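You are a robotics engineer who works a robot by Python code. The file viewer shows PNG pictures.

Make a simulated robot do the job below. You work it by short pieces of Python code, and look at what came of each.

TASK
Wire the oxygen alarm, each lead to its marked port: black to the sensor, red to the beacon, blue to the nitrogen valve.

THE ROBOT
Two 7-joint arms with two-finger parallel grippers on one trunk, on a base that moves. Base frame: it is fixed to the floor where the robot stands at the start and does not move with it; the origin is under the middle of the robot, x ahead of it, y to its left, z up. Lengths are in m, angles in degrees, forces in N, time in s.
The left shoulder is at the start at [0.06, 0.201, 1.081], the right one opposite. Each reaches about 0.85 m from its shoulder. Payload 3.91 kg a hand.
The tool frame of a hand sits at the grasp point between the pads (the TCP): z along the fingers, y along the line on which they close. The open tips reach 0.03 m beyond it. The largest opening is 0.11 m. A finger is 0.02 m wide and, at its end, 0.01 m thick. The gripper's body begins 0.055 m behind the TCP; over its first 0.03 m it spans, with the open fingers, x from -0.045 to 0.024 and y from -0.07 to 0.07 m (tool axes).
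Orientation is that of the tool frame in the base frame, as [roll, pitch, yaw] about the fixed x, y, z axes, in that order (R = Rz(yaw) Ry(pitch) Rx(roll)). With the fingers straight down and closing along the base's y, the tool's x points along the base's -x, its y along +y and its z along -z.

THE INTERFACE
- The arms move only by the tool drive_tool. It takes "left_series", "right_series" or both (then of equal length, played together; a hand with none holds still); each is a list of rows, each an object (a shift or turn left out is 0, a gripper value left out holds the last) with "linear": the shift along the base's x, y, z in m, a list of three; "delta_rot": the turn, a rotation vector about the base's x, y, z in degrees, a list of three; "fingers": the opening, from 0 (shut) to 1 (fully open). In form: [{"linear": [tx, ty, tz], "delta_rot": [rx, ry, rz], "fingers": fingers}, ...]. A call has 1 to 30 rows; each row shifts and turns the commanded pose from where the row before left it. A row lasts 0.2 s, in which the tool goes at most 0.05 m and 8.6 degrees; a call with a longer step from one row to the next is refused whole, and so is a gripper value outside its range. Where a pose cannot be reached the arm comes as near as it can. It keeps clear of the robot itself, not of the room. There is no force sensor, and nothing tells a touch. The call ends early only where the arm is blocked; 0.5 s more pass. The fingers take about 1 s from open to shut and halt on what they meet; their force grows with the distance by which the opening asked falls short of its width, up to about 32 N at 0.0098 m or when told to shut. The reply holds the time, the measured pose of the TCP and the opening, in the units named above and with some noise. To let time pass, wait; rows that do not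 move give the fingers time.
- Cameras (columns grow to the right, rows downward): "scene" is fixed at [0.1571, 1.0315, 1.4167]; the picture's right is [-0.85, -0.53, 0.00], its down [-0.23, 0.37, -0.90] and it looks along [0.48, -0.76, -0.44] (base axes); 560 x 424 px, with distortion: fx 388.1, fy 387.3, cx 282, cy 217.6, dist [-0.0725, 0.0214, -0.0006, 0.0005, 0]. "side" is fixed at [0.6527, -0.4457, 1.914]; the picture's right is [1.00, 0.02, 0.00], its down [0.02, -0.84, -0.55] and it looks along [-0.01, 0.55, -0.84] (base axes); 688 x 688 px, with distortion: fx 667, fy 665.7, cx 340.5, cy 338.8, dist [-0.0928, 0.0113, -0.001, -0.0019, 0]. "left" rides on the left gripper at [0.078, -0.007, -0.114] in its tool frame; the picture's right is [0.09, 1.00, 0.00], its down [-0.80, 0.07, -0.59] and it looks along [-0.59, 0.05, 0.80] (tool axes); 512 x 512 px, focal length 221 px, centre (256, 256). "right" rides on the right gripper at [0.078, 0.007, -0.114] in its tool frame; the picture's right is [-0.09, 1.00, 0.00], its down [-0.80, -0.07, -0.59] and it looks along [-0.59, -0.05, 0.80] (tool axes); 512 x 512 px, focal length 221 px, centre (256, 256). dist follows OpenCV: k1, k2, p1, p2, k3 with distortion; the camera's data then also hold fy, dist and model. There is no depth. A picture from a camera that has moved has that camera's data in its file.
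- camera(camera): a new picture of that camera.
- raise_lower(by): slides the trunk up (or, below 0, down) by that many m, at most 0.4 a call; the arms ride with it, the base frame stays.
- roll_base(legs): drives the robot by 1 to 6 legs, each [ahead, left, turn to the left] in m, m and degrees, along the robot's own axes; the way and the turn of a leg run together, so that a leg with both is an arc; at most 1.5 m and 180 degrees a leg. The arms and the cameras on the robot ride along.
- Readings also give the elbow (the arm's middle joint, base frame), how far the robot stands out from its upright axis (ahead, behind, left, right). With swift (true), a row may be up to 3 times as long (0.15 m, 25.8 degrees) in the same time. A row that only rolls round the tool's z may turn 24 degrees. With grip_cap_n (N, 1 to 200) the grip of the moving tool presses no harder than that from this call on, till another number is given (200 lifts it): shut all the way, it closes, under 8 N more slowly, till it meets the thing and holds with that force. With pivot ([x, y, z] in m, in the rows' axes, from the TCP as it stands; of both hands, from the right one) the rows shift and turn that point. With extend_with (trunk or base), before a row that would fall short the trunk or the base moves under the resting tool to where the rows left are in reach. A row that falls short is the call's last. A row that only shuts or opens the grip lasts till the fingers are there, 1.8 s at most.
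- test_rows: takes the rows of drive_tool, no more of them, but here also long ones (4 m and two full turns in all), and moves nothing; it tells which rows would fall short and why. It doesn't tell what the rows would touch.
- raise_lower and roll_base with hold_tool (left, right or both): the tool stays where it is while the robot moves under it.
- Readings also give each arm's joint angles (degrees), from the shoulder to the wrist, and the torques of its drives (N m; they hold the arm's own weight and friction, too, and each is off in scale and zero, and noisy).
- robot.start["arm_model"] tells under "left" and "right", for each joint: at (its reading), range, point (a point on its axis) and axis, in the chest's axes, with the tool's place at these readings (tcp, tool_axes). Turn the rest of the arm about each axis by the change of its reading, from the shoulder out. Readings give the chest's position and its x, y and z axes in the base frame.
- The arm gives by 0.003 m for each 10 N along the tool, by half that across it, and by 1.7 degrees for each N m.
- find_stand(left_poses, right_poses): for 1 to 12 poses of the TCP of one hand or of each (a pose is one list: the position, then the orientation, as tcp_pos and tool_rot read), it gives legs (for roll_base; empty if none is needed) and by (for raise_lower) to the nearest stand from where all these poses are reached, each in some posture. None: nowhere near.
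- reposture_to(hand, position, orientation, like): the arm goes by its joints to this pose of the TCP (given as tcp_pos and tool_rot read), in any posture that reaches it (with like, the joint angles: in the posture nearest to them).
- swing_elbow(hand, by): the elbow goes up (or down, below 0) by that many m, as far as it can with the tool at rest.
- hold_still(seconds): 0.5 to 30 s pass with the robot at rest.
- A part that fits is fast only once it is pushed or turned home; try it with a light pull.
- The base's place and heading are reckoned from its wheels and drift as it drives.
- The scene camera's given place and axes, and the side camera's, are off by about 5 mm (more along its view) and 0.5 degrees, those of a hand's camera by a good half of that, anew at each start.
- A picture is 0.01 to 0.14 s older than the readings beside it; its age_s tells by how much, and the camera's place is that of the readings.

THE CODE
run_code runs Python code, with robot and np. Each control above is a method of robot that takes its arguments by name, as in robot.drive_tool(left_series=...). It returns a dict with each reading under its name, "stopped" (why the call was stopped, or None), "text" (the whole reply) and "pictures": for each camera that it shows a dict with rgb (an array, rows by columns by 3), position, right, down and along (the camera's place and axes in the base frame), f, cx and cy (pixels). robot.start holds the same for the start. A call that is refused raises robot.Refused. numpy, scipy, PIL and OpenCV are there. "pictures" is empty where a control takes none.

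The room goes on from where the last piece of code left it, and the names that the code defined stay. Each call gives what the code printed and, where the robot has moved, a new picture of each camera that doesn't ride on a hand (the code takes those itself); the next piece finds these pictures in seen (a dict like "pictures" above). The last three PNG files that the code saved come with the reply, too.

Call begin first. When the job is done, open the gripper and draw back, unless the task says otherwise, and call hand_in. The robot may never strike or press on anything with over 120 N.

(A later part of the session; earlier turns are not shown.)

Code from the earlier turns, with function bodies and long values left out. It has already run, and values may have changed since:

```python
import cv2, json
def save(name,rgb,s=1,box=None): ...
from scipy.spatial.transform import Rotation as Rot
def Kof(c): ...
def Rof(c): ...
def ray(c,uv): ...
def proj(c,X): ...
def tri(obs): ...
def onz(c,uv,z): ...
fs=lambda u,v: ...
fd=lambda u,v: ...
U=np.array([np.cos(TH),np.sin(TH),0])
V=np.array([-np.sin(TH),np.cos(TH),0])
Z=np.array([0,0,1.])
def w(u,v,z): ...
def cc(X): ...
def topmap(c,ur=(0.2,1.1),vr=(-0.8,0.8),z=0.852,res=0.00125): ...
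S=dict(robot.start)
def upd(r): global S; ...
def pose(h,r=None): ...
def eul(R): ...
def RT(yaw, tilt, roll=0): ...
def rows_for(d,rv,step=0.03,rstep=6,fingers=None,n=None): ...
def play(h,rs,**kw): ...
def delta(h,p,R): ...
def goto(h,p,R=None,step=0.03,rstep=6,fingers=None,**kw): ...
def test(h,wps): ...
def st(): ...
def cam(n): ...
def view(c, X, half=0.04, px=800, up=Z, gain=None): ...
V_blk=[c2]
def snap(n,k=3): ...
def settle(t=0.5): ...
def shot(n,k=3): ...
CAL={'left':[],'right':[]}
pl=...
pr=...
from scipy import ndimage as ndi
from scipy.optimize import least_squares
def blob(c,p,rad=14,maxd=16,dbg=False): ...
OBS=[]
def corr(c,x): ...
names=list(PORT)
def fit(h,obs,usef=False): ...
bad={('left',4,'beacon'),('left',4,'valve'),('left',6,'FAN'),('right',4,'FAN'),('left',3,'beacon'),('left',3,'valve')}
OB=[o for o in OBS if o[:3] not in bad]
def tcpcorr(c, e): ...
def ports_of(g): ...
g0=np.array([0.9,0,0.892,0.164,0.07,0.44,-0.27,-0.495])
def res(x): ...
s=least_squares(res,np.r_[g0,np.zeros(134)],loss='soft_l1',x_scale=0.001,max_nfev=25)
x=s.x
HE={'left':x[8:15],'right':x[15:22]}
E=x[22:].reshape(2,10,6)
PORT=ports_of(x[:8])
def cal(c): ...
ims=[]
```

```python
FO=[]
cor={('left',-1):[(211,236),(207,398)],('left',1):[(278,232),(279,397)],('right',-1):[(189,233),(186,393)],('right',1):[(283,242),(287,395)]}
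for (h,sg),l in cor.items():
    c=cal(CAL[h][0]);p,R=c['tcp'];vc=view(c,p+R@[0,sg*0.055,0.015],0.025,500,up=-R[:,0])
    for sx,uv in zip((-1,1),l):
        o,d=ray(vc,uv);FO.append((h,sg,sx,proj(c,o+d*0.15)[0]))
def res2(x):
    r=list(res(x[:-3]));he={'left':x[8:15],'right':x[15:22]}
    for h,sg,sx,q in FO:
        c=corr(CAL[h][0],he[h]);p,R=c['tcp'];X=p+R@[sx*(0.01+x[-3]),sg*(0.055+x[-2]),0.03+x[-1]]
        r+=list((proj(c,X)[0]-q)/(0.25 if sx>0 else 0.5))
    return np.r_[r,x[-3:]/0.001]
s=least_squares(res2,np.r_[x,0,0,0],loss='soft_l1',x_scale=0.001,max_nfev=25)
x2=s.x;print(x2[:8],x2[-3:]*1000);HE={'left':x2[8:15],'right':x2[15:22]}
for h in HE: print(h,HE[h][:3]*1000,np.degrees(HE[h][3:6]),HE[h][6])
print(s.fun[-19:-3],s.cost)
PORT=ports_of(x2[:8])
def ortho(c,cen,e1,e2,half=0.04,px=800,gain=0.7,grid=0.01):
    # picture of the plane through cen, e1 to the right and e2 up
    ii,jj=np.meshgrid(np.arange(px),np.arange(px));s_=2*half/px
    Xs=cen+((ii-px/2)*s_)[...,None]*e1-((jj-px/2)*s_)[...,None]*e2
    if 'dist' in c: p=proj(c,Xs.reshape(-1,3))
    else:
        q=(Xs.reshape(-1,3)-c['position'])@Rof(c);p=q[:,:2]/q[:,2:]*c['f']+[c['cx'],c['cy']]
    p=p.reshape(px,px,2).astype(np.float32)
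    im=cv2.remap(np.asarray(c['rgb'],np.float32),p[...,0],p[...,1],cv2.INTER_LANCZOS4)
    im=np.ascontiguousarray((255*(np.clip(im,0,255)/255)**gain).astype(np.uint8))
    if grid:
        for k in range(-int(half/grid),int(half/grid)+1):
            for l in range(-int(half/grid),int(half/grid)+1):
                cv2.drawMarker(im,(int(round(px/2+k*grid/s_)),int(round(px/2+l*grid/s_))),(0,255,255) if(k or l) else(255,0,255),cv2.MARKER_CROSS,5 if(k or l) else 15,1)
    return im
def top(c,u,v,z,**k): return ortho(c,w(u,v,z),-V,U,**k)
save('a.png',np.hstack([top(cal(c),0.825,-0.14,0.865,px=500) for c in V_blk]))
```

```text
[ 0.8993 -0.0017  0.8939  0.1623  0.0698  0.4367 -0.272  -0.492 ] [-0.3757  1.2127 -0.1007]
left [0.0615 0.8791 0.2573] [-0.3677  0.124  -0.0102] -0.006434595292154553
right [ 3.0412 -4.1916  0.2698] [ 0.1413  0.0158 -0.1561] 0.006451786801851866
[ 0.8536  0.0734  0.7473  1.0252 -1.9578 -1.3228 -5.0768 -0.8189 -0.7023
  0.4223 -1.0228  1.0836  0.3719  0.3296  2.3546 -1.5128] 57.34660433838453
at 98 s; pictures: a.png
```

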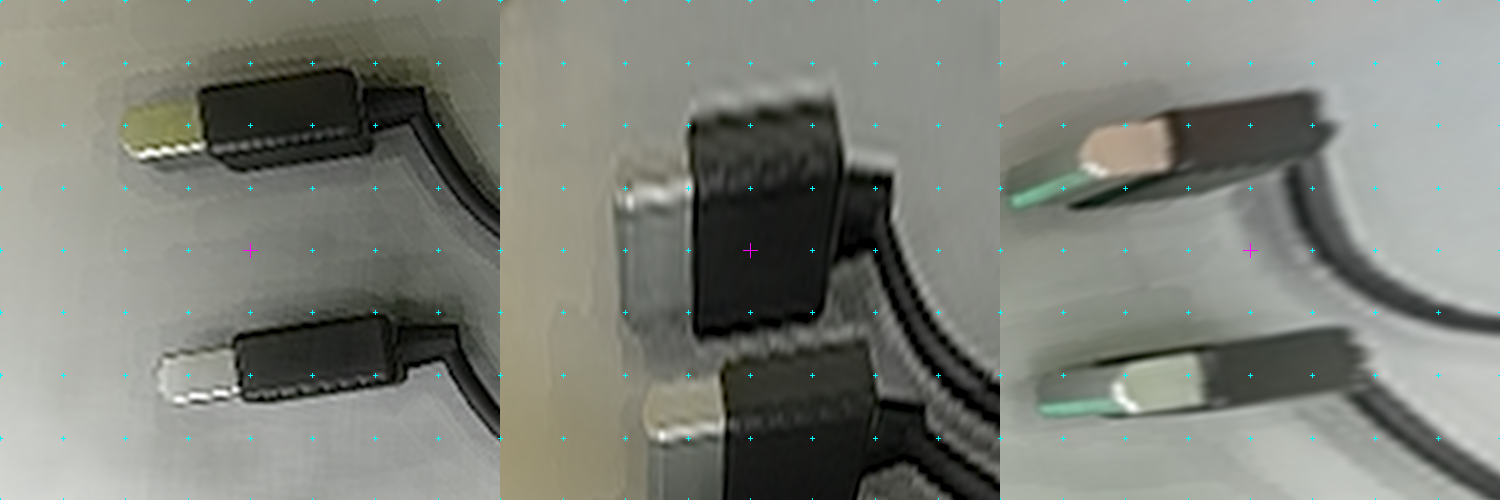

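```python
def face(c,X,**k): return ortho(c,X,-V,Z,**k)
save('a.png',np.vstack([np.hstack([face(cal(c),PORT['SENSOR']-Z*0.015,half=0.035,px=700,gain=1) for c in (CAL['left'][2],CAL['right'][1])]),
 np.hstack([face(cal(c),PORT['FAN']-Z*0.015,half=0.035,px=700,gain=1) for c in (CAL['left'][1],CAL['right'][1])])]))
def grip(h,width,**kw):
    return upd(robot.drive_tool(**{h+'_series':[{'fingers':float(np.clip(width/0.11,0,1))}]},**kw))
goto('right',w(0.76,-0.17,0.99),RT(50,20),fingers=0.03/0.11)
Rg=RT(98,10);G=w(0.8085,-0.150,0.8625)
goto('right',G-Rg[:,2]*0.026+Z*0.03,Rg);settle()
c=cal(shot('right'));st()
save('b.png',top(c,0.8085,-0.15,0.867,half=0.05))
```

```text
left uvz [0.622  0.3304 1.0493] z [ 0.5075  0.0018 -0.8616] y [-0.0061  1.     -0.0015] grip 0.1101 q [-2.9, 4.6, -17.1, 115.9, -18.9, 26.1, -4.7] elbow [0.2554 0.3194 1.3984]
right uvz [ 0.8081 -0.1535  0.9186] z [-0.0258  0.1769 -0.9839] y [-0.9895 -0.1444  0.    ] grip 0.03 q [-4.2, 61.0, -5.2, 53.5, -5.8, 67.3, -93.8] elbow [ 0.5251 -0.2334  1.2422]
t 103.3 base [0.1636, 0.051, 17.4] trunk [-0.525, 0.065] out [0.698, 0.287, 0.397, 0.298]
at 103 s; pictures: scene, side, a.png, b.png
```

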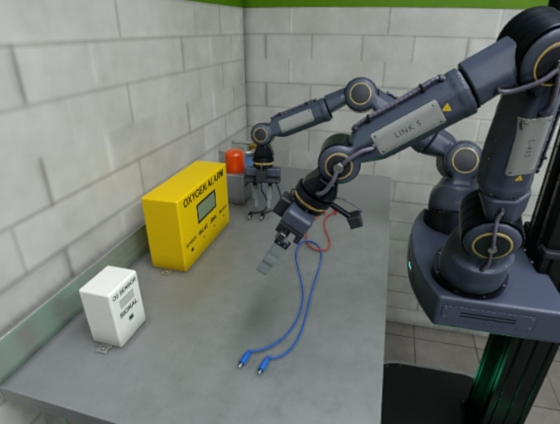

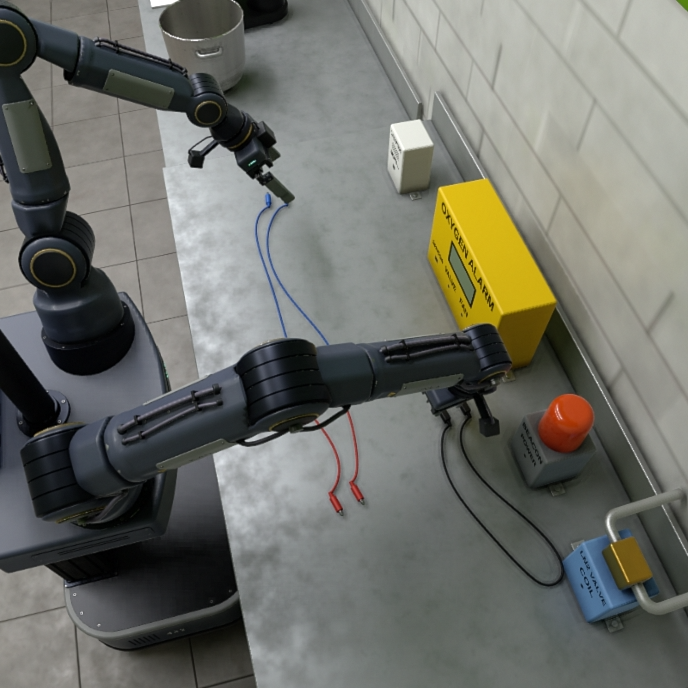

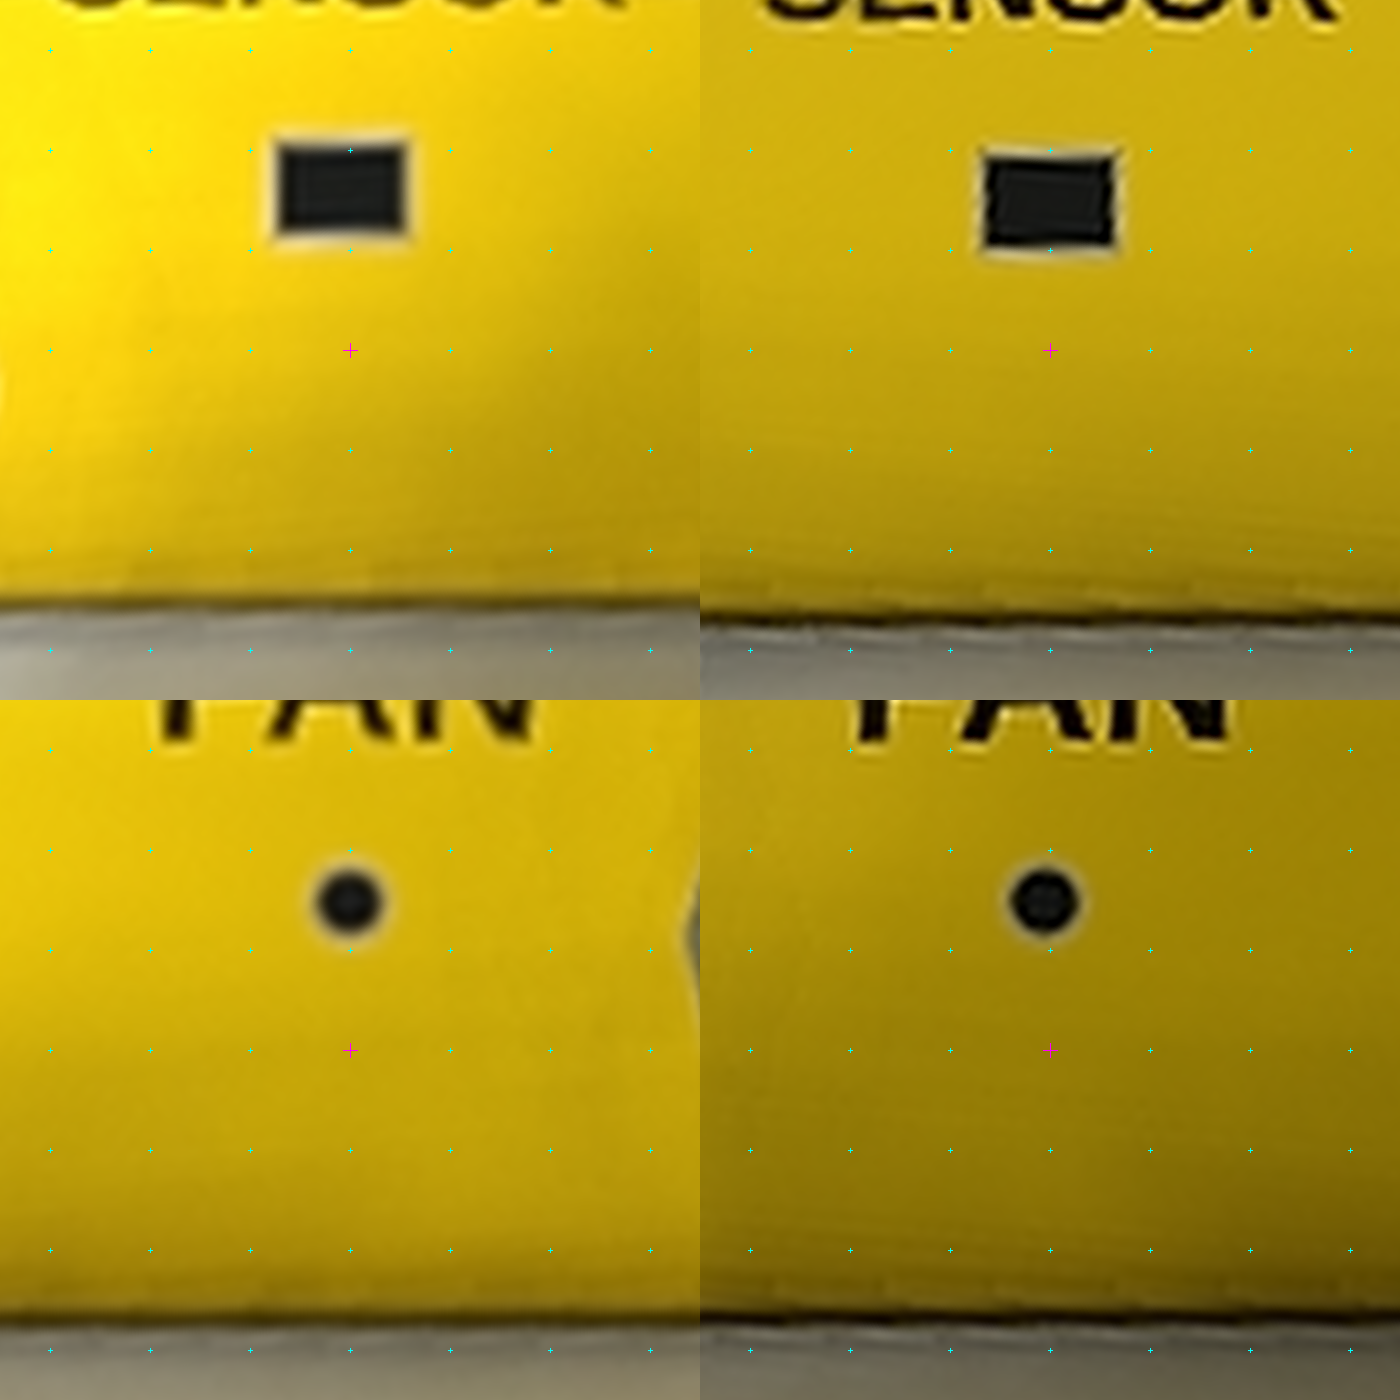

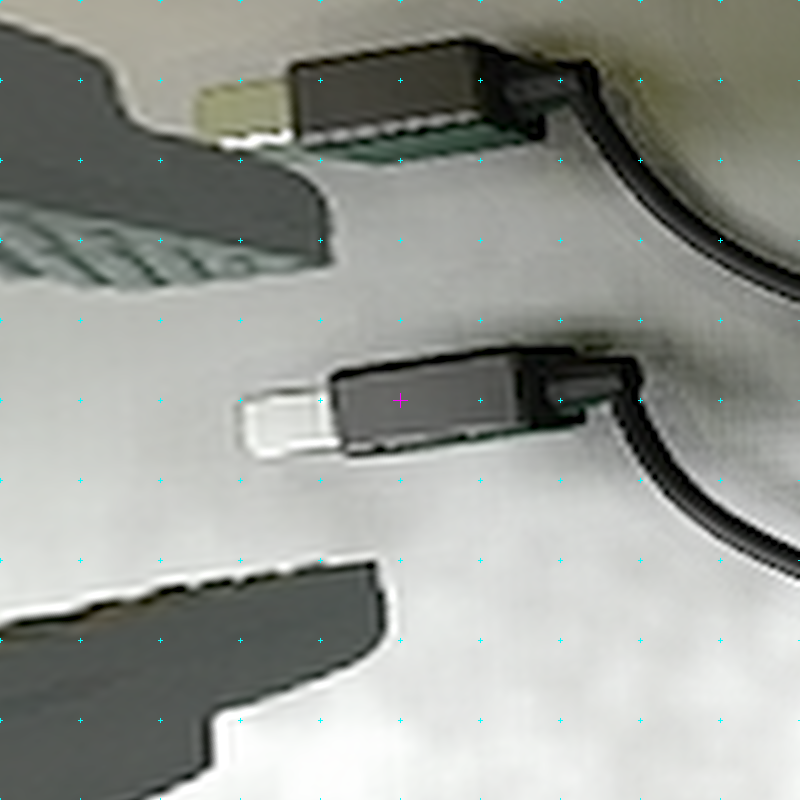

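```python
V_blk=[cal(c_) for c_ in V_blk]+[c]
def boxlines(cen,ax,dims):
    L_=[]
    for i in range(3):
        j,k=(i+1)%3,(i+2)%3
        for a in(-1,1):
            for b in(-1,1):
                o=cen+ax[j]*a*dims[j]/2+ax[k]*b*dims[k]/2;L_.append((o-ax[i]*dims[i]/2,o+ax[i]*dims[i]/2))
    return L_
def draw(vc,lines,col=(255,0,0)):
    for a,b in lines:
        p=np.round(proj(vc,np.array([a,b]))*16).astype(int);cv2.line(vc['rgb'],tuple(map(int,p[0])),tuple(map(int,p[1])),col,1,cv2.LINE_AA,4)
    return vc
def hdir(yaw): return w(np.cos(np.radians(yaw)),np.sin(np.radians(yaw)),0)
cen=w(0.8082,-0.1495,0.8565);a=hdir(98);ax=[a,np.cross(Z,a),Z]
ln=boxlines(cen,ax,(0.025,0.011,0.015))+boxlines(cen+a*0.019,ax,(0.013,0.008,0.012))
ims=[draw(view(c_,cen+a*0.005,0.03,600,up=(V if i==0 else Z),gain=0.6),ln)['rgb'] for i,c_ in enumerate(V_blk)]
save('a.png',np.vstack([np.hstack(ims[:2]),np.hstack(ims[2:])]))
```

```text
at 103 s; pictures: a.png
```

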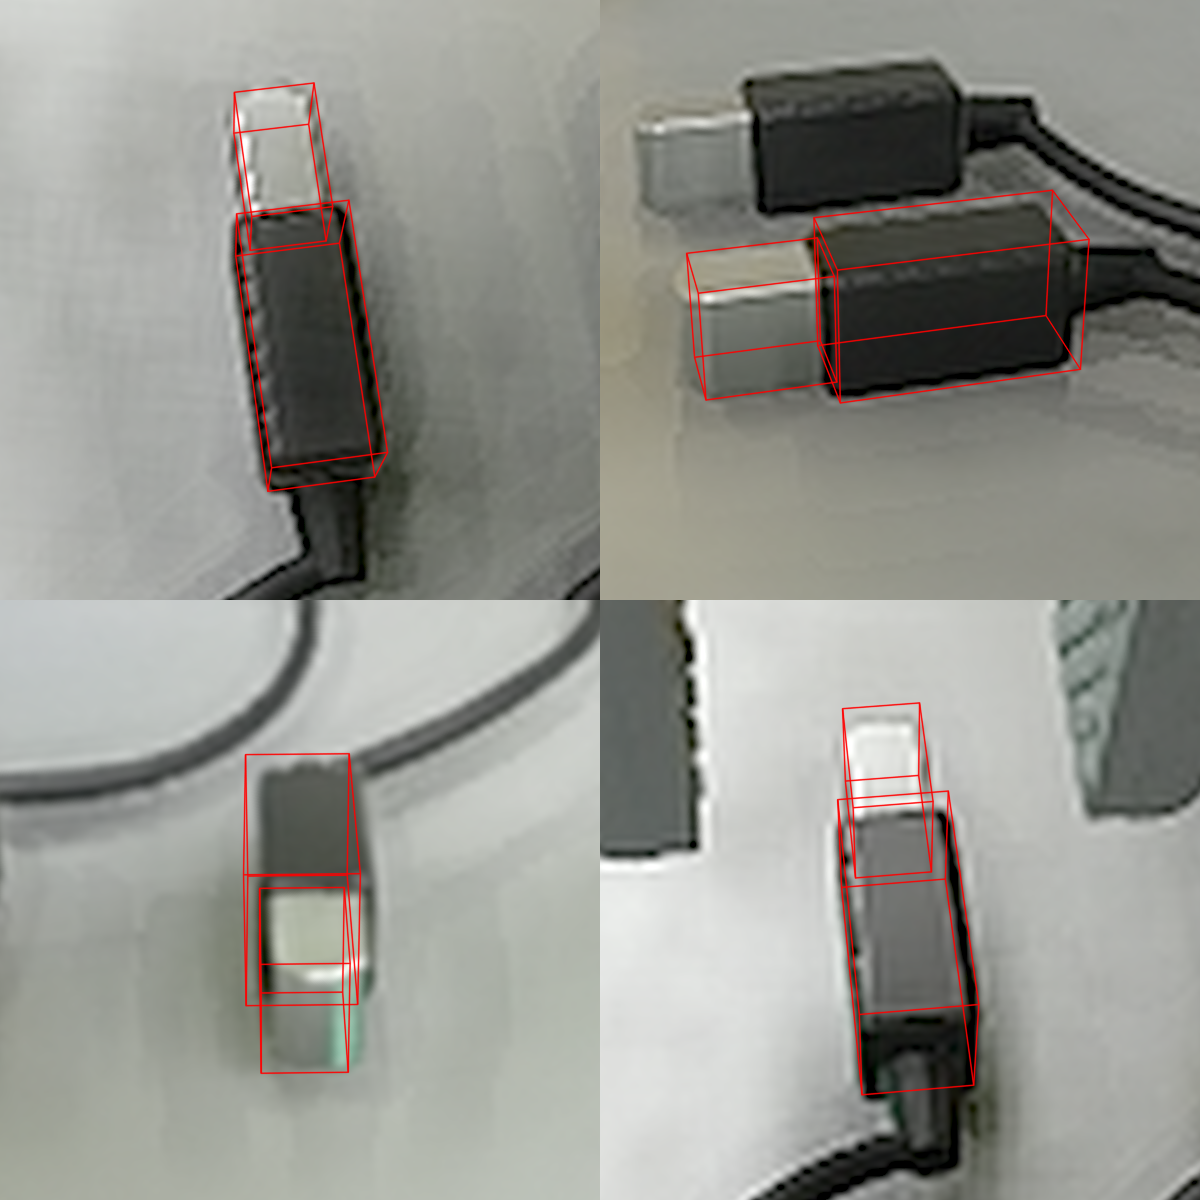

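```python
ZC=0.849
Rg=RT(96,10);G=w(0.8472,-0.1445,0.8555)
goto('right',G-Rg[:,2]*0.03+Z*0.025,Rg);settle()
c=cal(shot('right'))
def blk(cen,yaw,flat=False):
    a=hdir(yaw);ax=[a,np.cross(Z,a),Z]
    if flat: ax=[a,ax[2],ax[1]]
    return boxlines(cen,ax,(0.0245,0.011,0.0145))+boxlines(cen+a*0.0187,ax,(0.013,0.008,0.012))
cen=w(0.8472,-0.1445,0.8562)
im1=draw(view(c,cen,0.04,600,gain=0.7),blk(cen,98))['rgb']
goto('right',G-Rg[:,2]*0.03,Rg,step=0.006);settle()
c=cal(shot('right'))
im2=draw(view(c,cen,0.04,600,gain=0.7),blk(cen,98))['rgb']
save('a.png',np.hstack([im1,im2]));st()
```

```text
left uvz [0.6221 0.3304 1.0493] z [ 0.5075  0.0018 -0.8616] y [-0.0061  1.     -0.0015] grip 0.1101 q [-2.9, 4.6, -17.1, 116.0, -18.9, 26.1, -4.7] elbow [0.2554 0.3194 1.3984]
right uvz [ 0.8478 -0.1494  0.8844] z [-0.0194  0.1708 -0.9851] y [-0.9947 -0.1031  0.0017] grip 0.03 q [-2.7, 72.8, -5.1, 35.4, -5.5, 73.1, -92.6] elbow [ 0.5561 -0.2175  1.1813]
t 106.5 base [0.1636, 0.051, 17.4] trunk [-0.525, 0.065] out [0.738, 0.287, 0.397, 0.287]
at 107 s; pictures: scene, side, a.png
```

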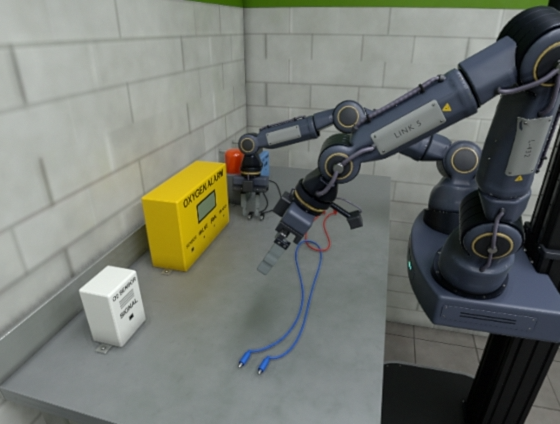

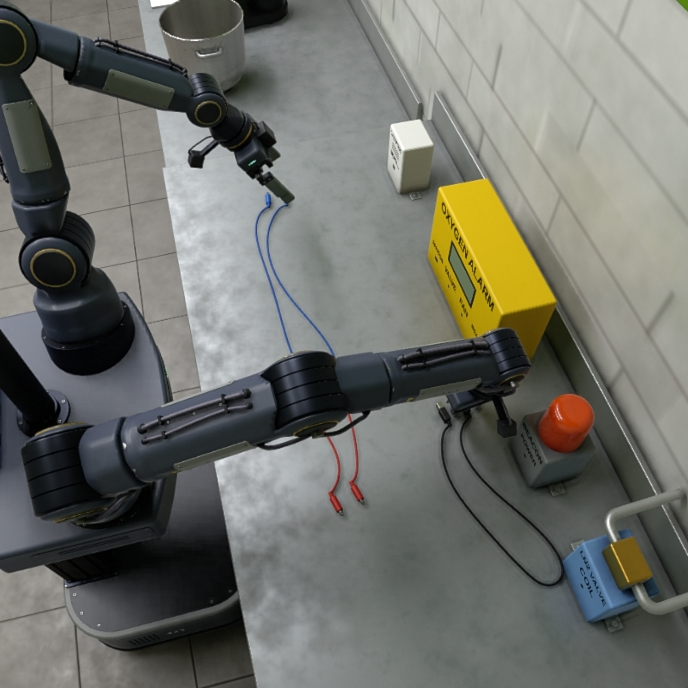

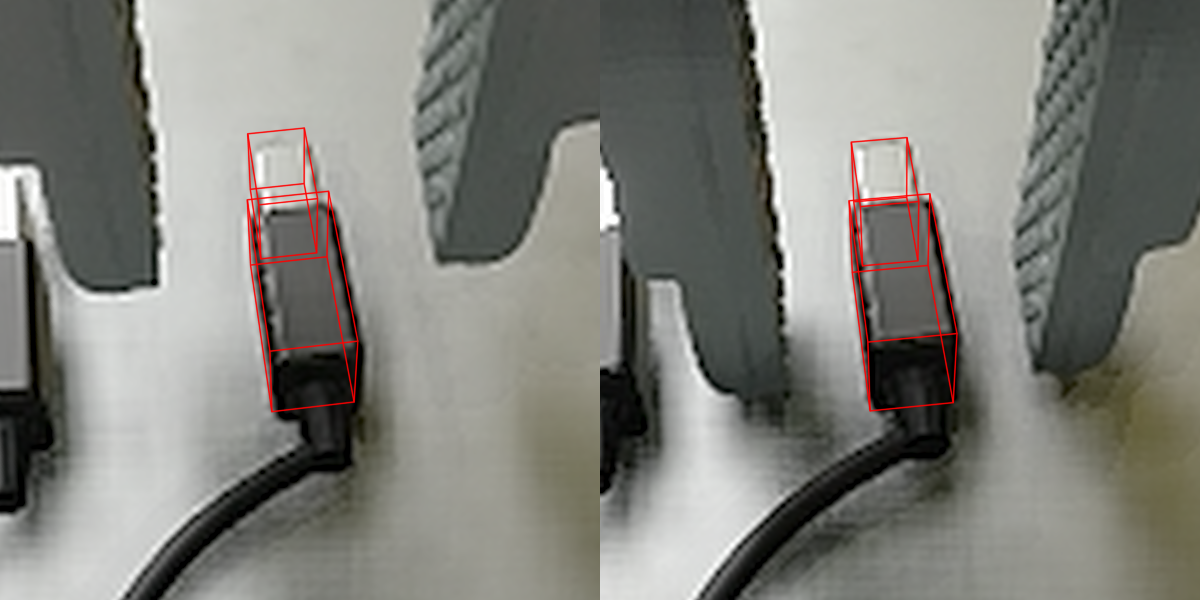

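```python
grip('right',0,grip_cap_n=20);settle();print(S['right_grip_width'])
p,R=pose('right');pl_t=R.T@(cen-p);pl_t[1]=0;print(pl_t)
goto('right',p+Z*0.05,None,step=0.015)
def at(h,X,R,off,**k): return goto(h,X-R@off,R,**k)
at('right',w(0.82,-0.02,0.91),RT(60,10,15),pl_t,step=0.02)
at('right',w(0.825,0.17,0.90),RT(0,10,35),pl_t,step=0.02)
settle();st()
c=cal(shot('right'));p,R=pose('right')
save('a.png',view(c,p+R@pl_t,0.06,700,gain=0.7)['rgb'])
```

```text
0.0111
[-0.0007  0.      0.0302]
left uvz [0.6206 0.331  1.0478] z [ 0.5075  0.0009 -0.8616] y [-0.007  1.    -0.003] grip 0.1101 q [-2.9, 4.6, -17.1, 115.9, -18.9, 26.2, -4.7] elbow [0.2551 0.319  1.3999]
right uvz [0.8175 0.1521 0.923 ] z [ 0.1738  0.5615 -0.809 ] y [0.0032 0.8212 0.5707] grip 0.0111 q [-24.7, 74.9, -7.2, 46.1, 22.6, 45.6, 11.5] elbow [ 0.5246 -0.1013  1.2101]
t 115.8 base [0.1636, 0.051, 17.4] trunk [-0.525, 0.065] out [0.684, 0.287, 0.398, 0.293]
at 116 s; pictures: scene, side, a.png
```

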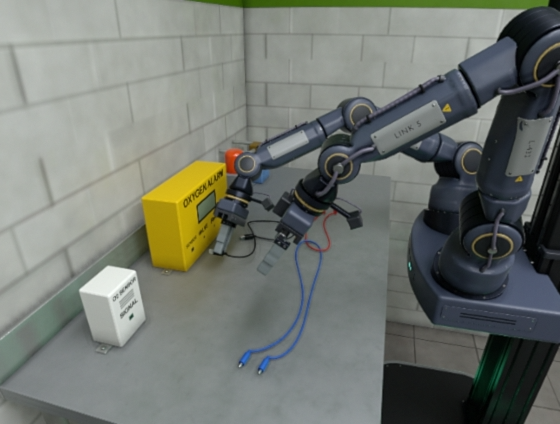

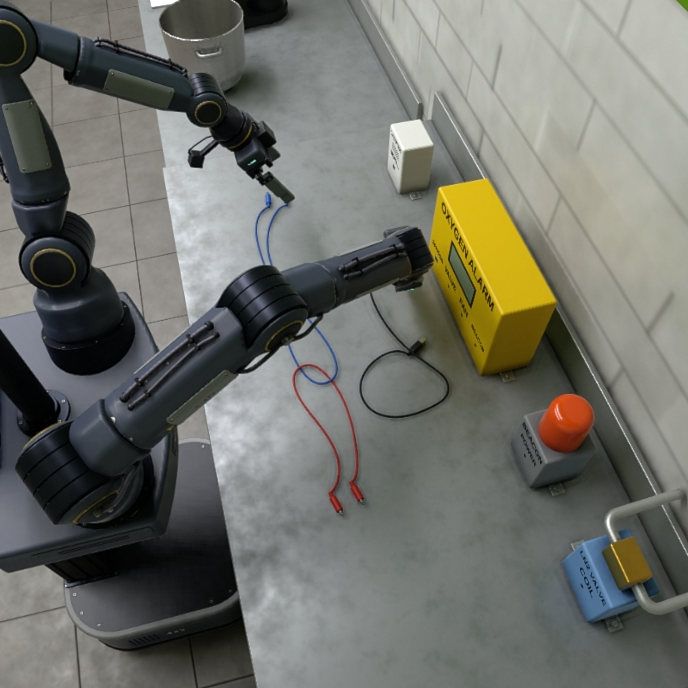

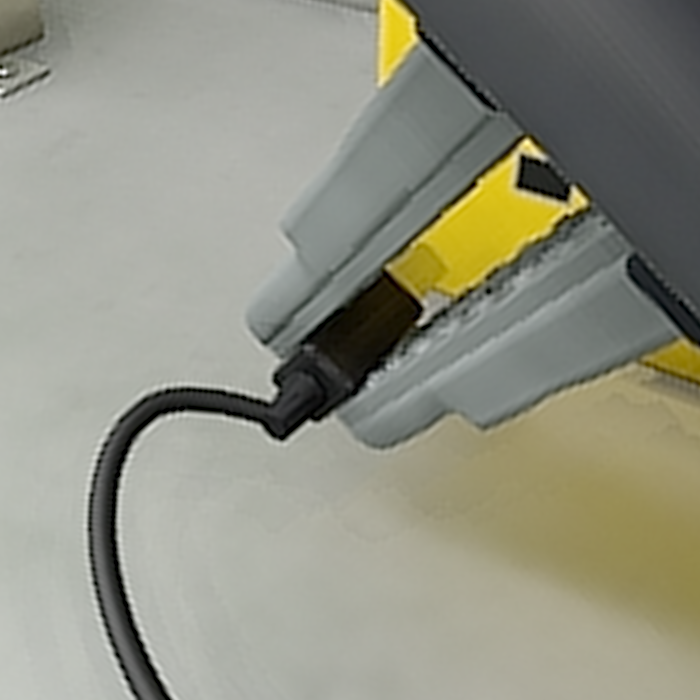

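```python
Rr=RT(0,10,48)
at('right',w(0.825,0.17,0.885),Rr,pl_t,step=0.01)
p,R=pose('right')
low=min((p+R@[x_,-0.0167,0.03])[2] for x_ in(-0.01,0.01));print('finger low',low,'body',min((p+R@[x_,-0.07,-0.055])[2] for x_ in(-0.045,0.024)))
goto('right',p-Z*(low-ZC-0.003),None,step=0.004);settle()
c0=cal(shot('right'));p,R=pose('right');X=p+R@pl_t;print(cc(X))
# open by 8 mm while the lower finger stays where it is
rs=rows_for(R[:,1]*0.004,np.zeros(3),n=4)
for i,r_ in enumerate(rs): r_['fingers']=(0.0111+0.002*(i+1))/0.11
play('right',rs);settle()
c1=cal(shot('right'))
p,R=pose('right');goto('right',p-R[:,2]*0.03,None,step=0.005);settle(1)
c2=cal(shot('right'))
save('a.png',np.hstack([view(c_,X,0.045,500,gain=0.7)['rgb'] for c_ in(c0,c1,c2)]));st()
```

```text
finger low 0.8727094504934221 body 0.8878818872650771
[0.8268 0.1693 0.8643]
left uvz [0.6206 0.3309 1.0479] z [ 0.5075  0.0009 -0.8616] y [-0.007  1.    -0.003] grip 0.1101 q [-2.9, 4.6, -17.1, 115.9, -18.9, 26.2, -4.7] elbow [0.2552 0.3174 1.3964]
right uvz [0.8149 0.1297 0.907 ] z [ 0.1733  0.7303 -0.6608] y [0.0017 0.6707 0.7417] grip 0.0183 q [-12.8, 73.3, 6.3, 55.1, 29.7, 37.9, -5.0] elbow [ 0.5494 -0.1649  1.1976]
t 123.3 base [0.1636, 0.051, 17.4] trunk [-0.525, 0.065] out [0.68, 0.287, 0.397, 0.287]
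at 123 s; pictures: scene, side, a.png
```

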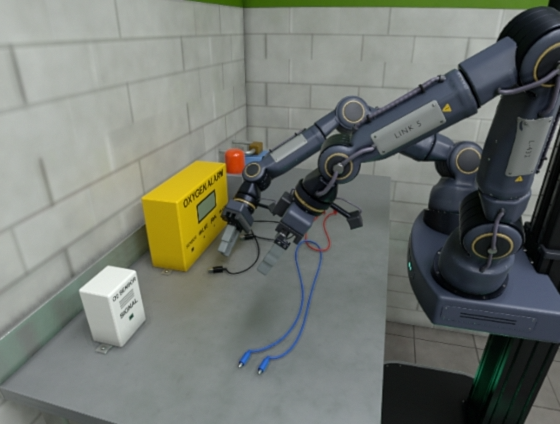

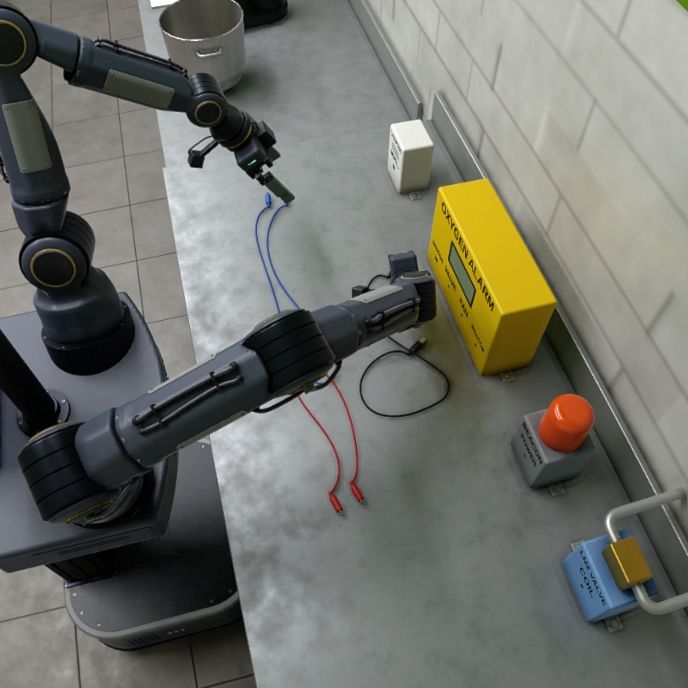

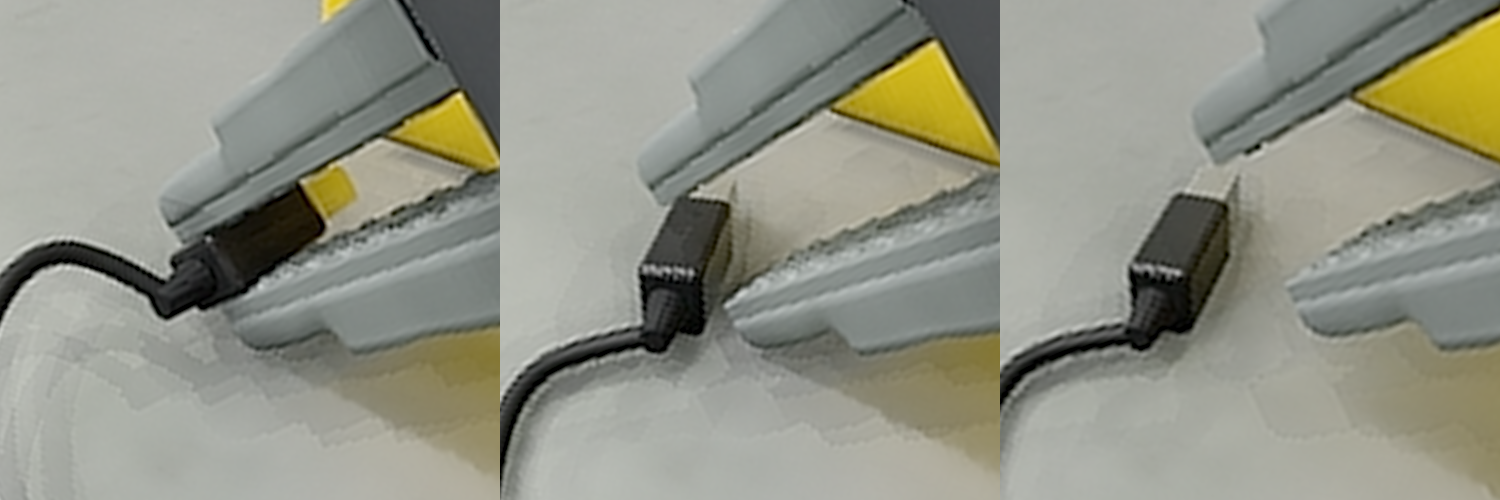

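```python
p,R=pose('right');goto('right',p+Z*0.06,None)
goto('right',w(0.72,-0.05,1.0),RT(0,20),fingers=0.035/0.11)
goto('left',w(0.64,0.22,1.03),RT(0,25),fingers=0.035/0.11)
r=upd(robot.roll_base(legs=[[0,0.2,0]]));st()
goto('left',w(0.80,0.33,0.95),RT(0,30));settle();cL=cal(shot('left'))
goto('right',w(0.80,0.05,0.95),RT(0,30));settle();cR=cal(shot('right'))
save('a.png',np.hstack([top(c_,0.78,0.1,0.856,half=0.2,px=700,grid=0.05) for c_ in(cL,cR)]))
save('b.png',np.hstack([cL['rgb'],cR['rgb']])[:330],1.5)
```

```text
left uvz [0.6399 0.417  1.0319] z [ 0.421  -0.0015 -0.907 ] y [ 0.0035  1.     -0.    ] grip 0.0351 q [-18.7, 14.4, -14.5, 114.4, -33.2, 31.7, 26.0] elbow [0.3068 0.4912 1.3943]
right uvz [0.719  0.1454 1.0004] z [ 0.3371  0.0035 -0.9415] y [0.0035 1.     0.0049] grip 0.0355 q [-45.9, 44.9, -35.2, 90.7, -1.8, 37.8, 20.3] elbow [0.3944 0.0787 1.3626]
t 129.4 base [0.1029, 0.2434, 17.1] trunk [-0.525, 0.065] out [0.573, 0.287, 0.351, 0.3]
at 134 s; pictures: scene, side, a.png, b.png
```

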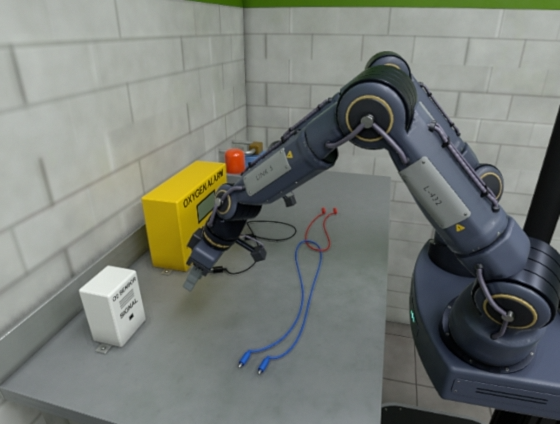

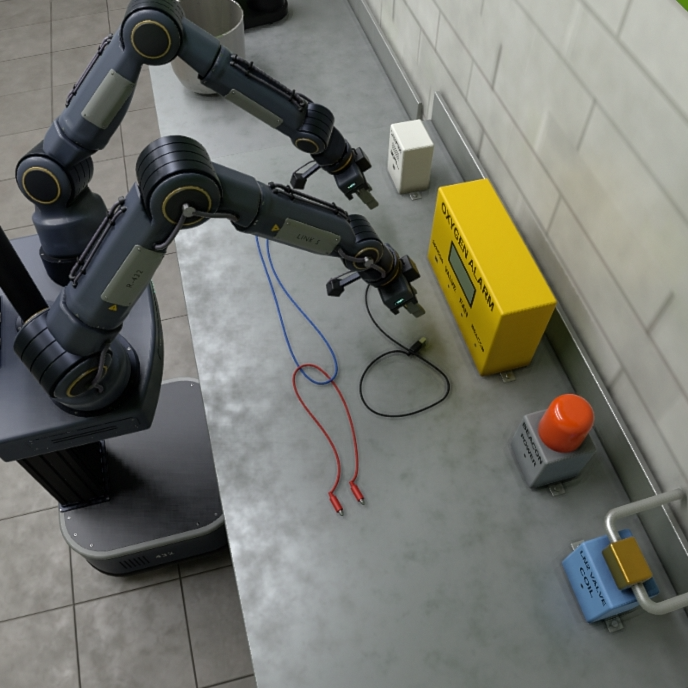

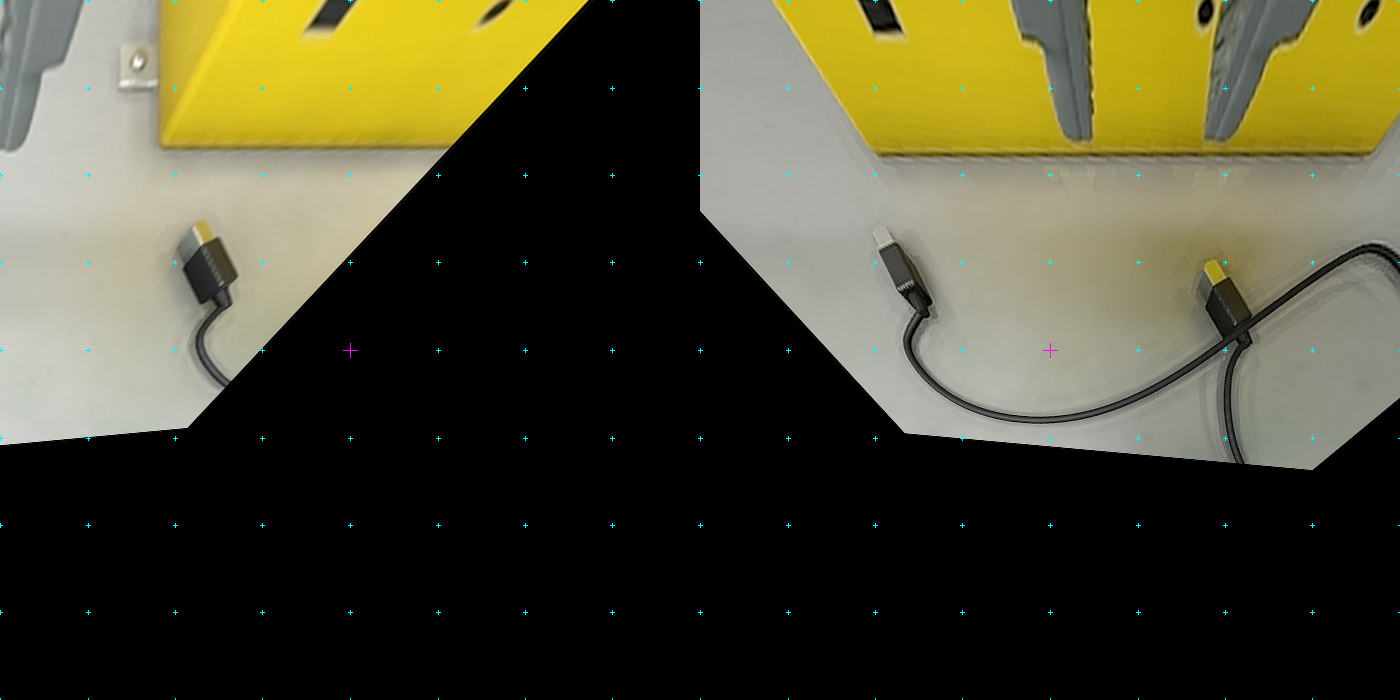

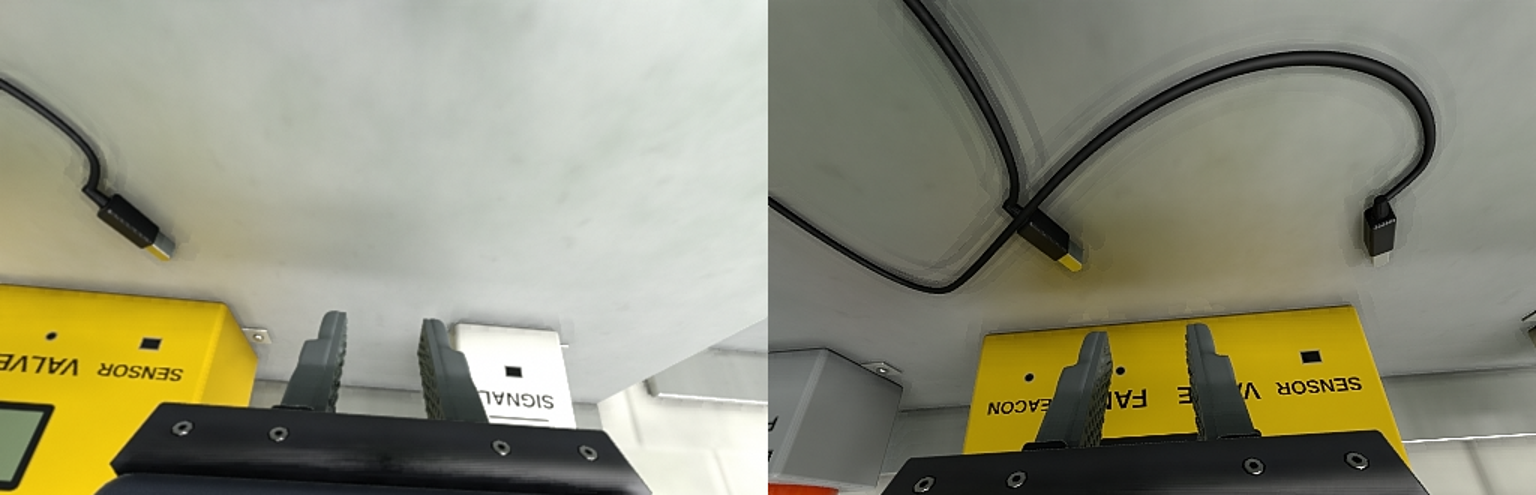

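```python
from scipy.spatial import ConvexHull
from scipy.optimize import minimize
def boxpts(cen,ax,d): return np.array([cen+ax[0]*a*d[0]/2+ax[1]*b*d[1]/2+ax[2]*c_*d[2]/2 for a in(-1,1) for b in(-1,1) for c_ in(-1,1)])
def cylpts(p0,p1,r0,r1=None,n=16):
    r1=r0 if r1 is None else r1;a=(p1-p0)/np.linalg.norm(p1-p0);e1=np.cross(a,Z if abs(a[2])<0.9 else U);e1/=np.linalg.norm(e1);e2=np.cross(a,e1)
    t=np.linspace(0,2*np.pi,n,endpoint=False);ring=np.outer(np.cos(t),e1)+np.outer(np.sin(t),e2)
    return np.vstack([p0+ring*r0,p1+ring*r1])
def pin(c,X):
    q=(np.atleast_2d(X)-c['position'])@Rof(c);return q[:,:2]/q[:,2:]*c['f']+[c['cx'],c['cy']]
def sdf(c,Xs,pix):
    e=ConvexHull(pin(c,Xs)).equations;return (pix@e[:,:2].T+e[:,2]).max(1)
def parts_blk(cen,yaw):
    a=hdir(yaw);ax=[a,np.cross(Z,a),Z]
    return [boxpts(cen,ax,(0.024,0.0106,0.0141)),cylpts(cen-a*0.012,cen-a*0.022,0.003,0.0023)],boxpts(cen+a*0.0187,ax,(0.013,0.008,0.012))
def fit_flat(c,cen,yaw,parts,maskf,half=0.045,px=120):
    vc=view(c,cen,half,px);m=maskf(vc['rgb'].astype(float)).ravel()
    pix=np.stack(np.meshgrid(np.arange(px),np.arange(px)),-1).reshape(-1,2).astype(float)
    def cost(x,s):
        ps,_=parts(cen+w(x[0],x[1],0)*0.001,yaw+x[2])
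        d=np.min([sdf(vc,P_,pix) for P_ in ps],0)
        return -((1/(1+np.exp(np.clip(d/s,-30,30))))*(m-0.5)).sum()
    g=[(cost([a,b,y],1.),a,b,y) for a in(-8,-4,0,4,8) for b in(-8,-4,0,4,8) for y in(-15,0,15)]
    x=np.array(min(g)[1:],float)
    for s in(1.,0.4): x=minimize(cost,x,args=(s,),method='Nelder-Mead',options={'initial_simplex':x+np.vstack([np.zeros(3),np.diag([1.5,1.5,4])*s]),'xatol':0.03,'fatol':0.01}).x
    return cen+w(x[0],x[1],0)*0.001,yaw+x[2]
def darkmask(im):
    g=im.mean(-1);bg=np.percentile(g,75);return np.clip((0.62*bg-g)/(0.15*bg)+0.5,0,1)
def show_parts(c,cen,ps,half=0.04,px=600,gain=0.7,up=Z):
    vc=view(c,cen,half,px,gain=gain,up=up)
    for P_ in ps:
        q=pin(vc,P_);cv2.polylines(vc['rgb'],[np.round(q[ConvexHull(q).vertices]*16).astype(np.int32)],True,(255,0,255),1,cv2.LINE_AA,4)
    return vc['rgb']
def flat(pp): return pp[0]+[pp[1]]
goto('left',w(0.72,0.45,1.02),RT(0,25))
cen=w(0.823,0.183,ZC+0.00725);yaw=28
Rg=RT(yaw,15)
goto('right',cen-Rg[:,2]*0.028+Z*0.06,Rg);settle();c=cal(shot('right'))
cen,yaw=fit_flat(c,cen,yaw,parts_blk,darkmask);print(cc(cen),yaw)
save('a.png',show_parts(c,cen,flat(parts_blk(cen,yaw))))
```

```text
[0.8224 0.1773 0.8562] 5.927591383920202
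at 137 s; pictures: scene, side, a.png
```

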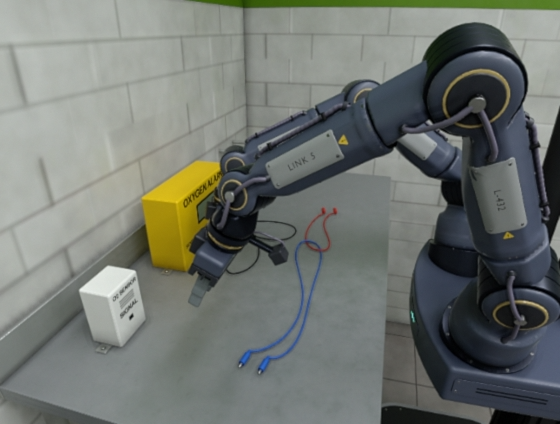

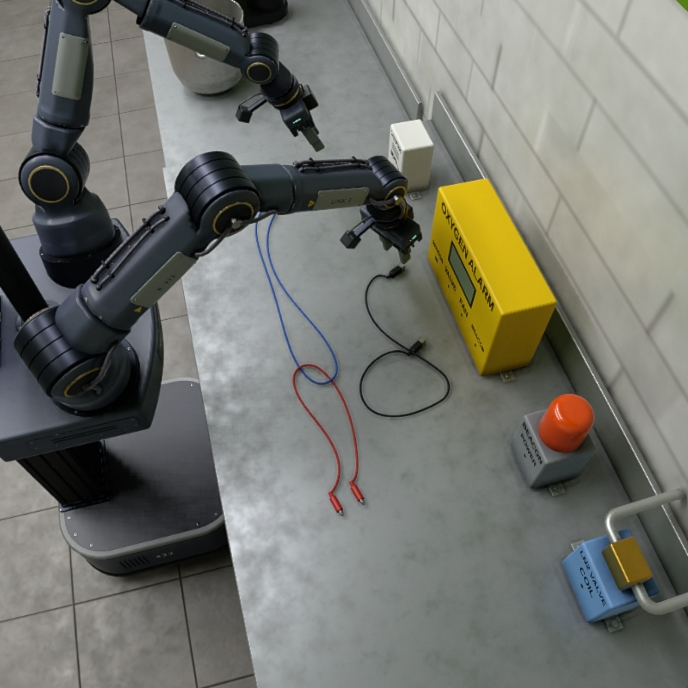

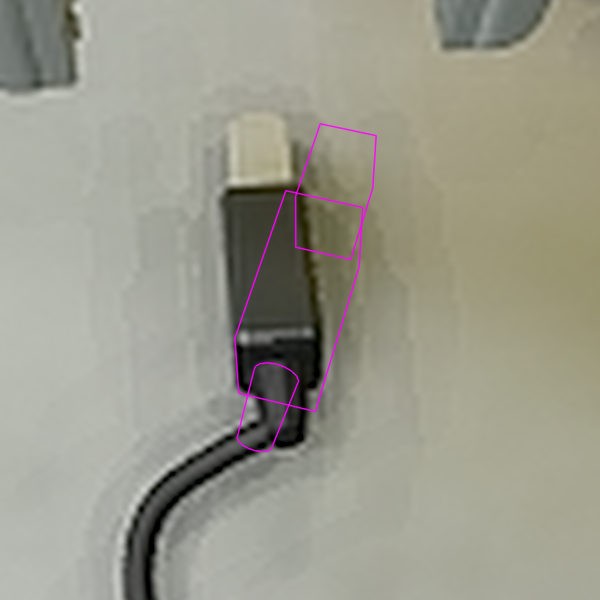

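```python
def darkmask(im):
    g=im.mean(-1);bg=np.percentile(g,75);return np.clip((0.42*bg-g)/(0.12*bg)+0.5,0,1)
cen,yaw=fit_flat(c,w(0.823,0.183,ZC+0.00725),28,parts_blk,darkmask);print(cc(cen),yaw)
m=darkmask(view(c,cen,0.04,600)['rgb'].astype(float))
save('a.png',np.hstack([show_parts(c,cen,flat(parts_blk(cen,yaw))),np.dstack([m*255]*3)]))
```

```text
[0.8225 0.1814 0.8562] 27.346782773482484
at 137 s; pictures: a.png
```

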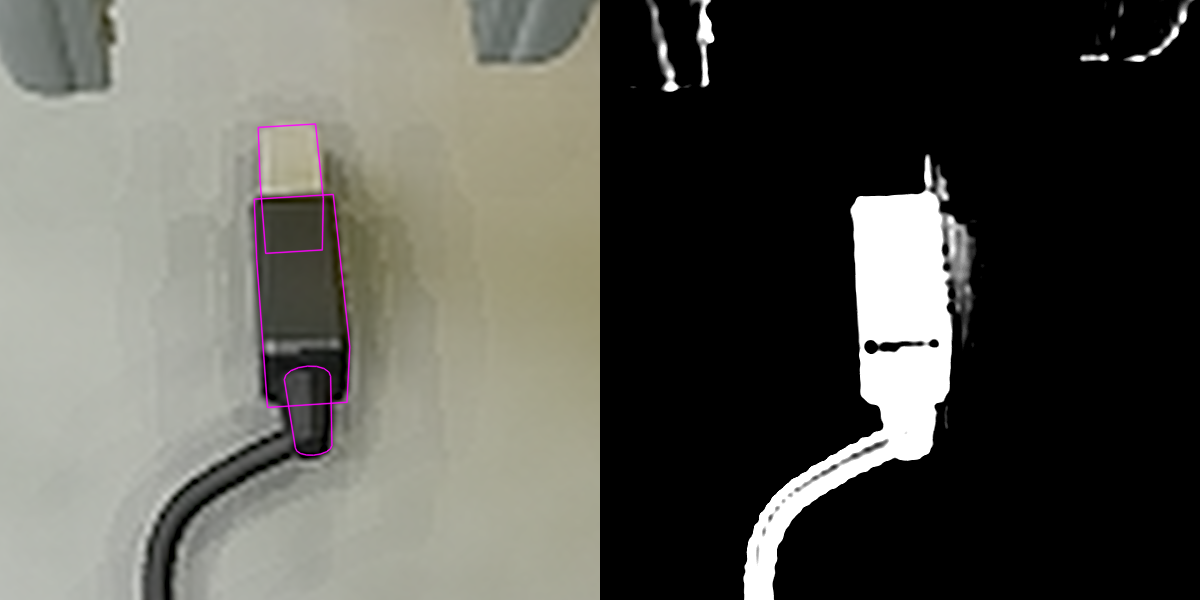

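```python
Rg=RT(yaw,15);off=np.array([0,0,0.029])
at('right',cen+Z*0.02,Rg,off);at('right',cen,Rg,off,step=0.006)
grip('right',0,grip_cap_n=20);settle();print(S['right_grip_width'])
at('right',cen+Z*0.03,Rg,off,step=0.01)
T=w(0.76,0.25,ZC+0.00725);Rg=RT(25,15)
at('right',T+Z*0.03,Rg,off,step=0.015);at('right',T+Z*0.0005,Rg,off,step=0.006)
grip('right',0.03);at('right',T+Z*0.07,Rg,off,step=0.015)
goto('right',w(0.72,0.02,1.0),RT(10,25))
Rg=RT(25,0);at('left',T+hdir(25)*0.022+Z*0.05,Rg,off);settle()
c=cal(shot('left'));cen,yaw=fit_flat(c,T,25,parts_blk,darkmask);print(cc(cen),yaw)
m=darkmask(view(c,cen,0.04,600)['rgb'].astype(float))
save('a.png',np.hstack([show_parts(c,cen,flat(parts_blk(cen,yaw))),np.dstack([m*255]*3)]));st()
```

```text
0.0111
goto residual right [-0.0021  0.0007 -0.0023] [ 0.3493  0.0454 -0.1229]
[0.7584 0.2502 0.8562] 35.99053104137598
left uvz [0.7819 0.26   0.9361] z [ 0.0032  0.0015 -1.    ] y [-0.4242  0.9056 -0.    ] grip 0.0351 q [-19.6, 62.3, -7.9, 56.5, -13.4, 67.3, 46.3] elbow [0.5067 0.3633 1.2635]
right uvz [0.7198 0.0188 1.0003] z [ 0.4174  0.0756 -0.9056] y [-0.1717  0.9851  0.0032] grip 0.0302 q [-24.9, 31.0, -26.0, 100.4, -6.9, 27.3, -3.5] elbow [ 0.3873 -0.0281  1.3815]
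t 152.5 base [0.103, 0.2434, 17.1] trunk [-0.525, 0.065] out [0.662, 0.287, 0.291, 0.295]
at 152 s; pictures: scene, side, a.png
```

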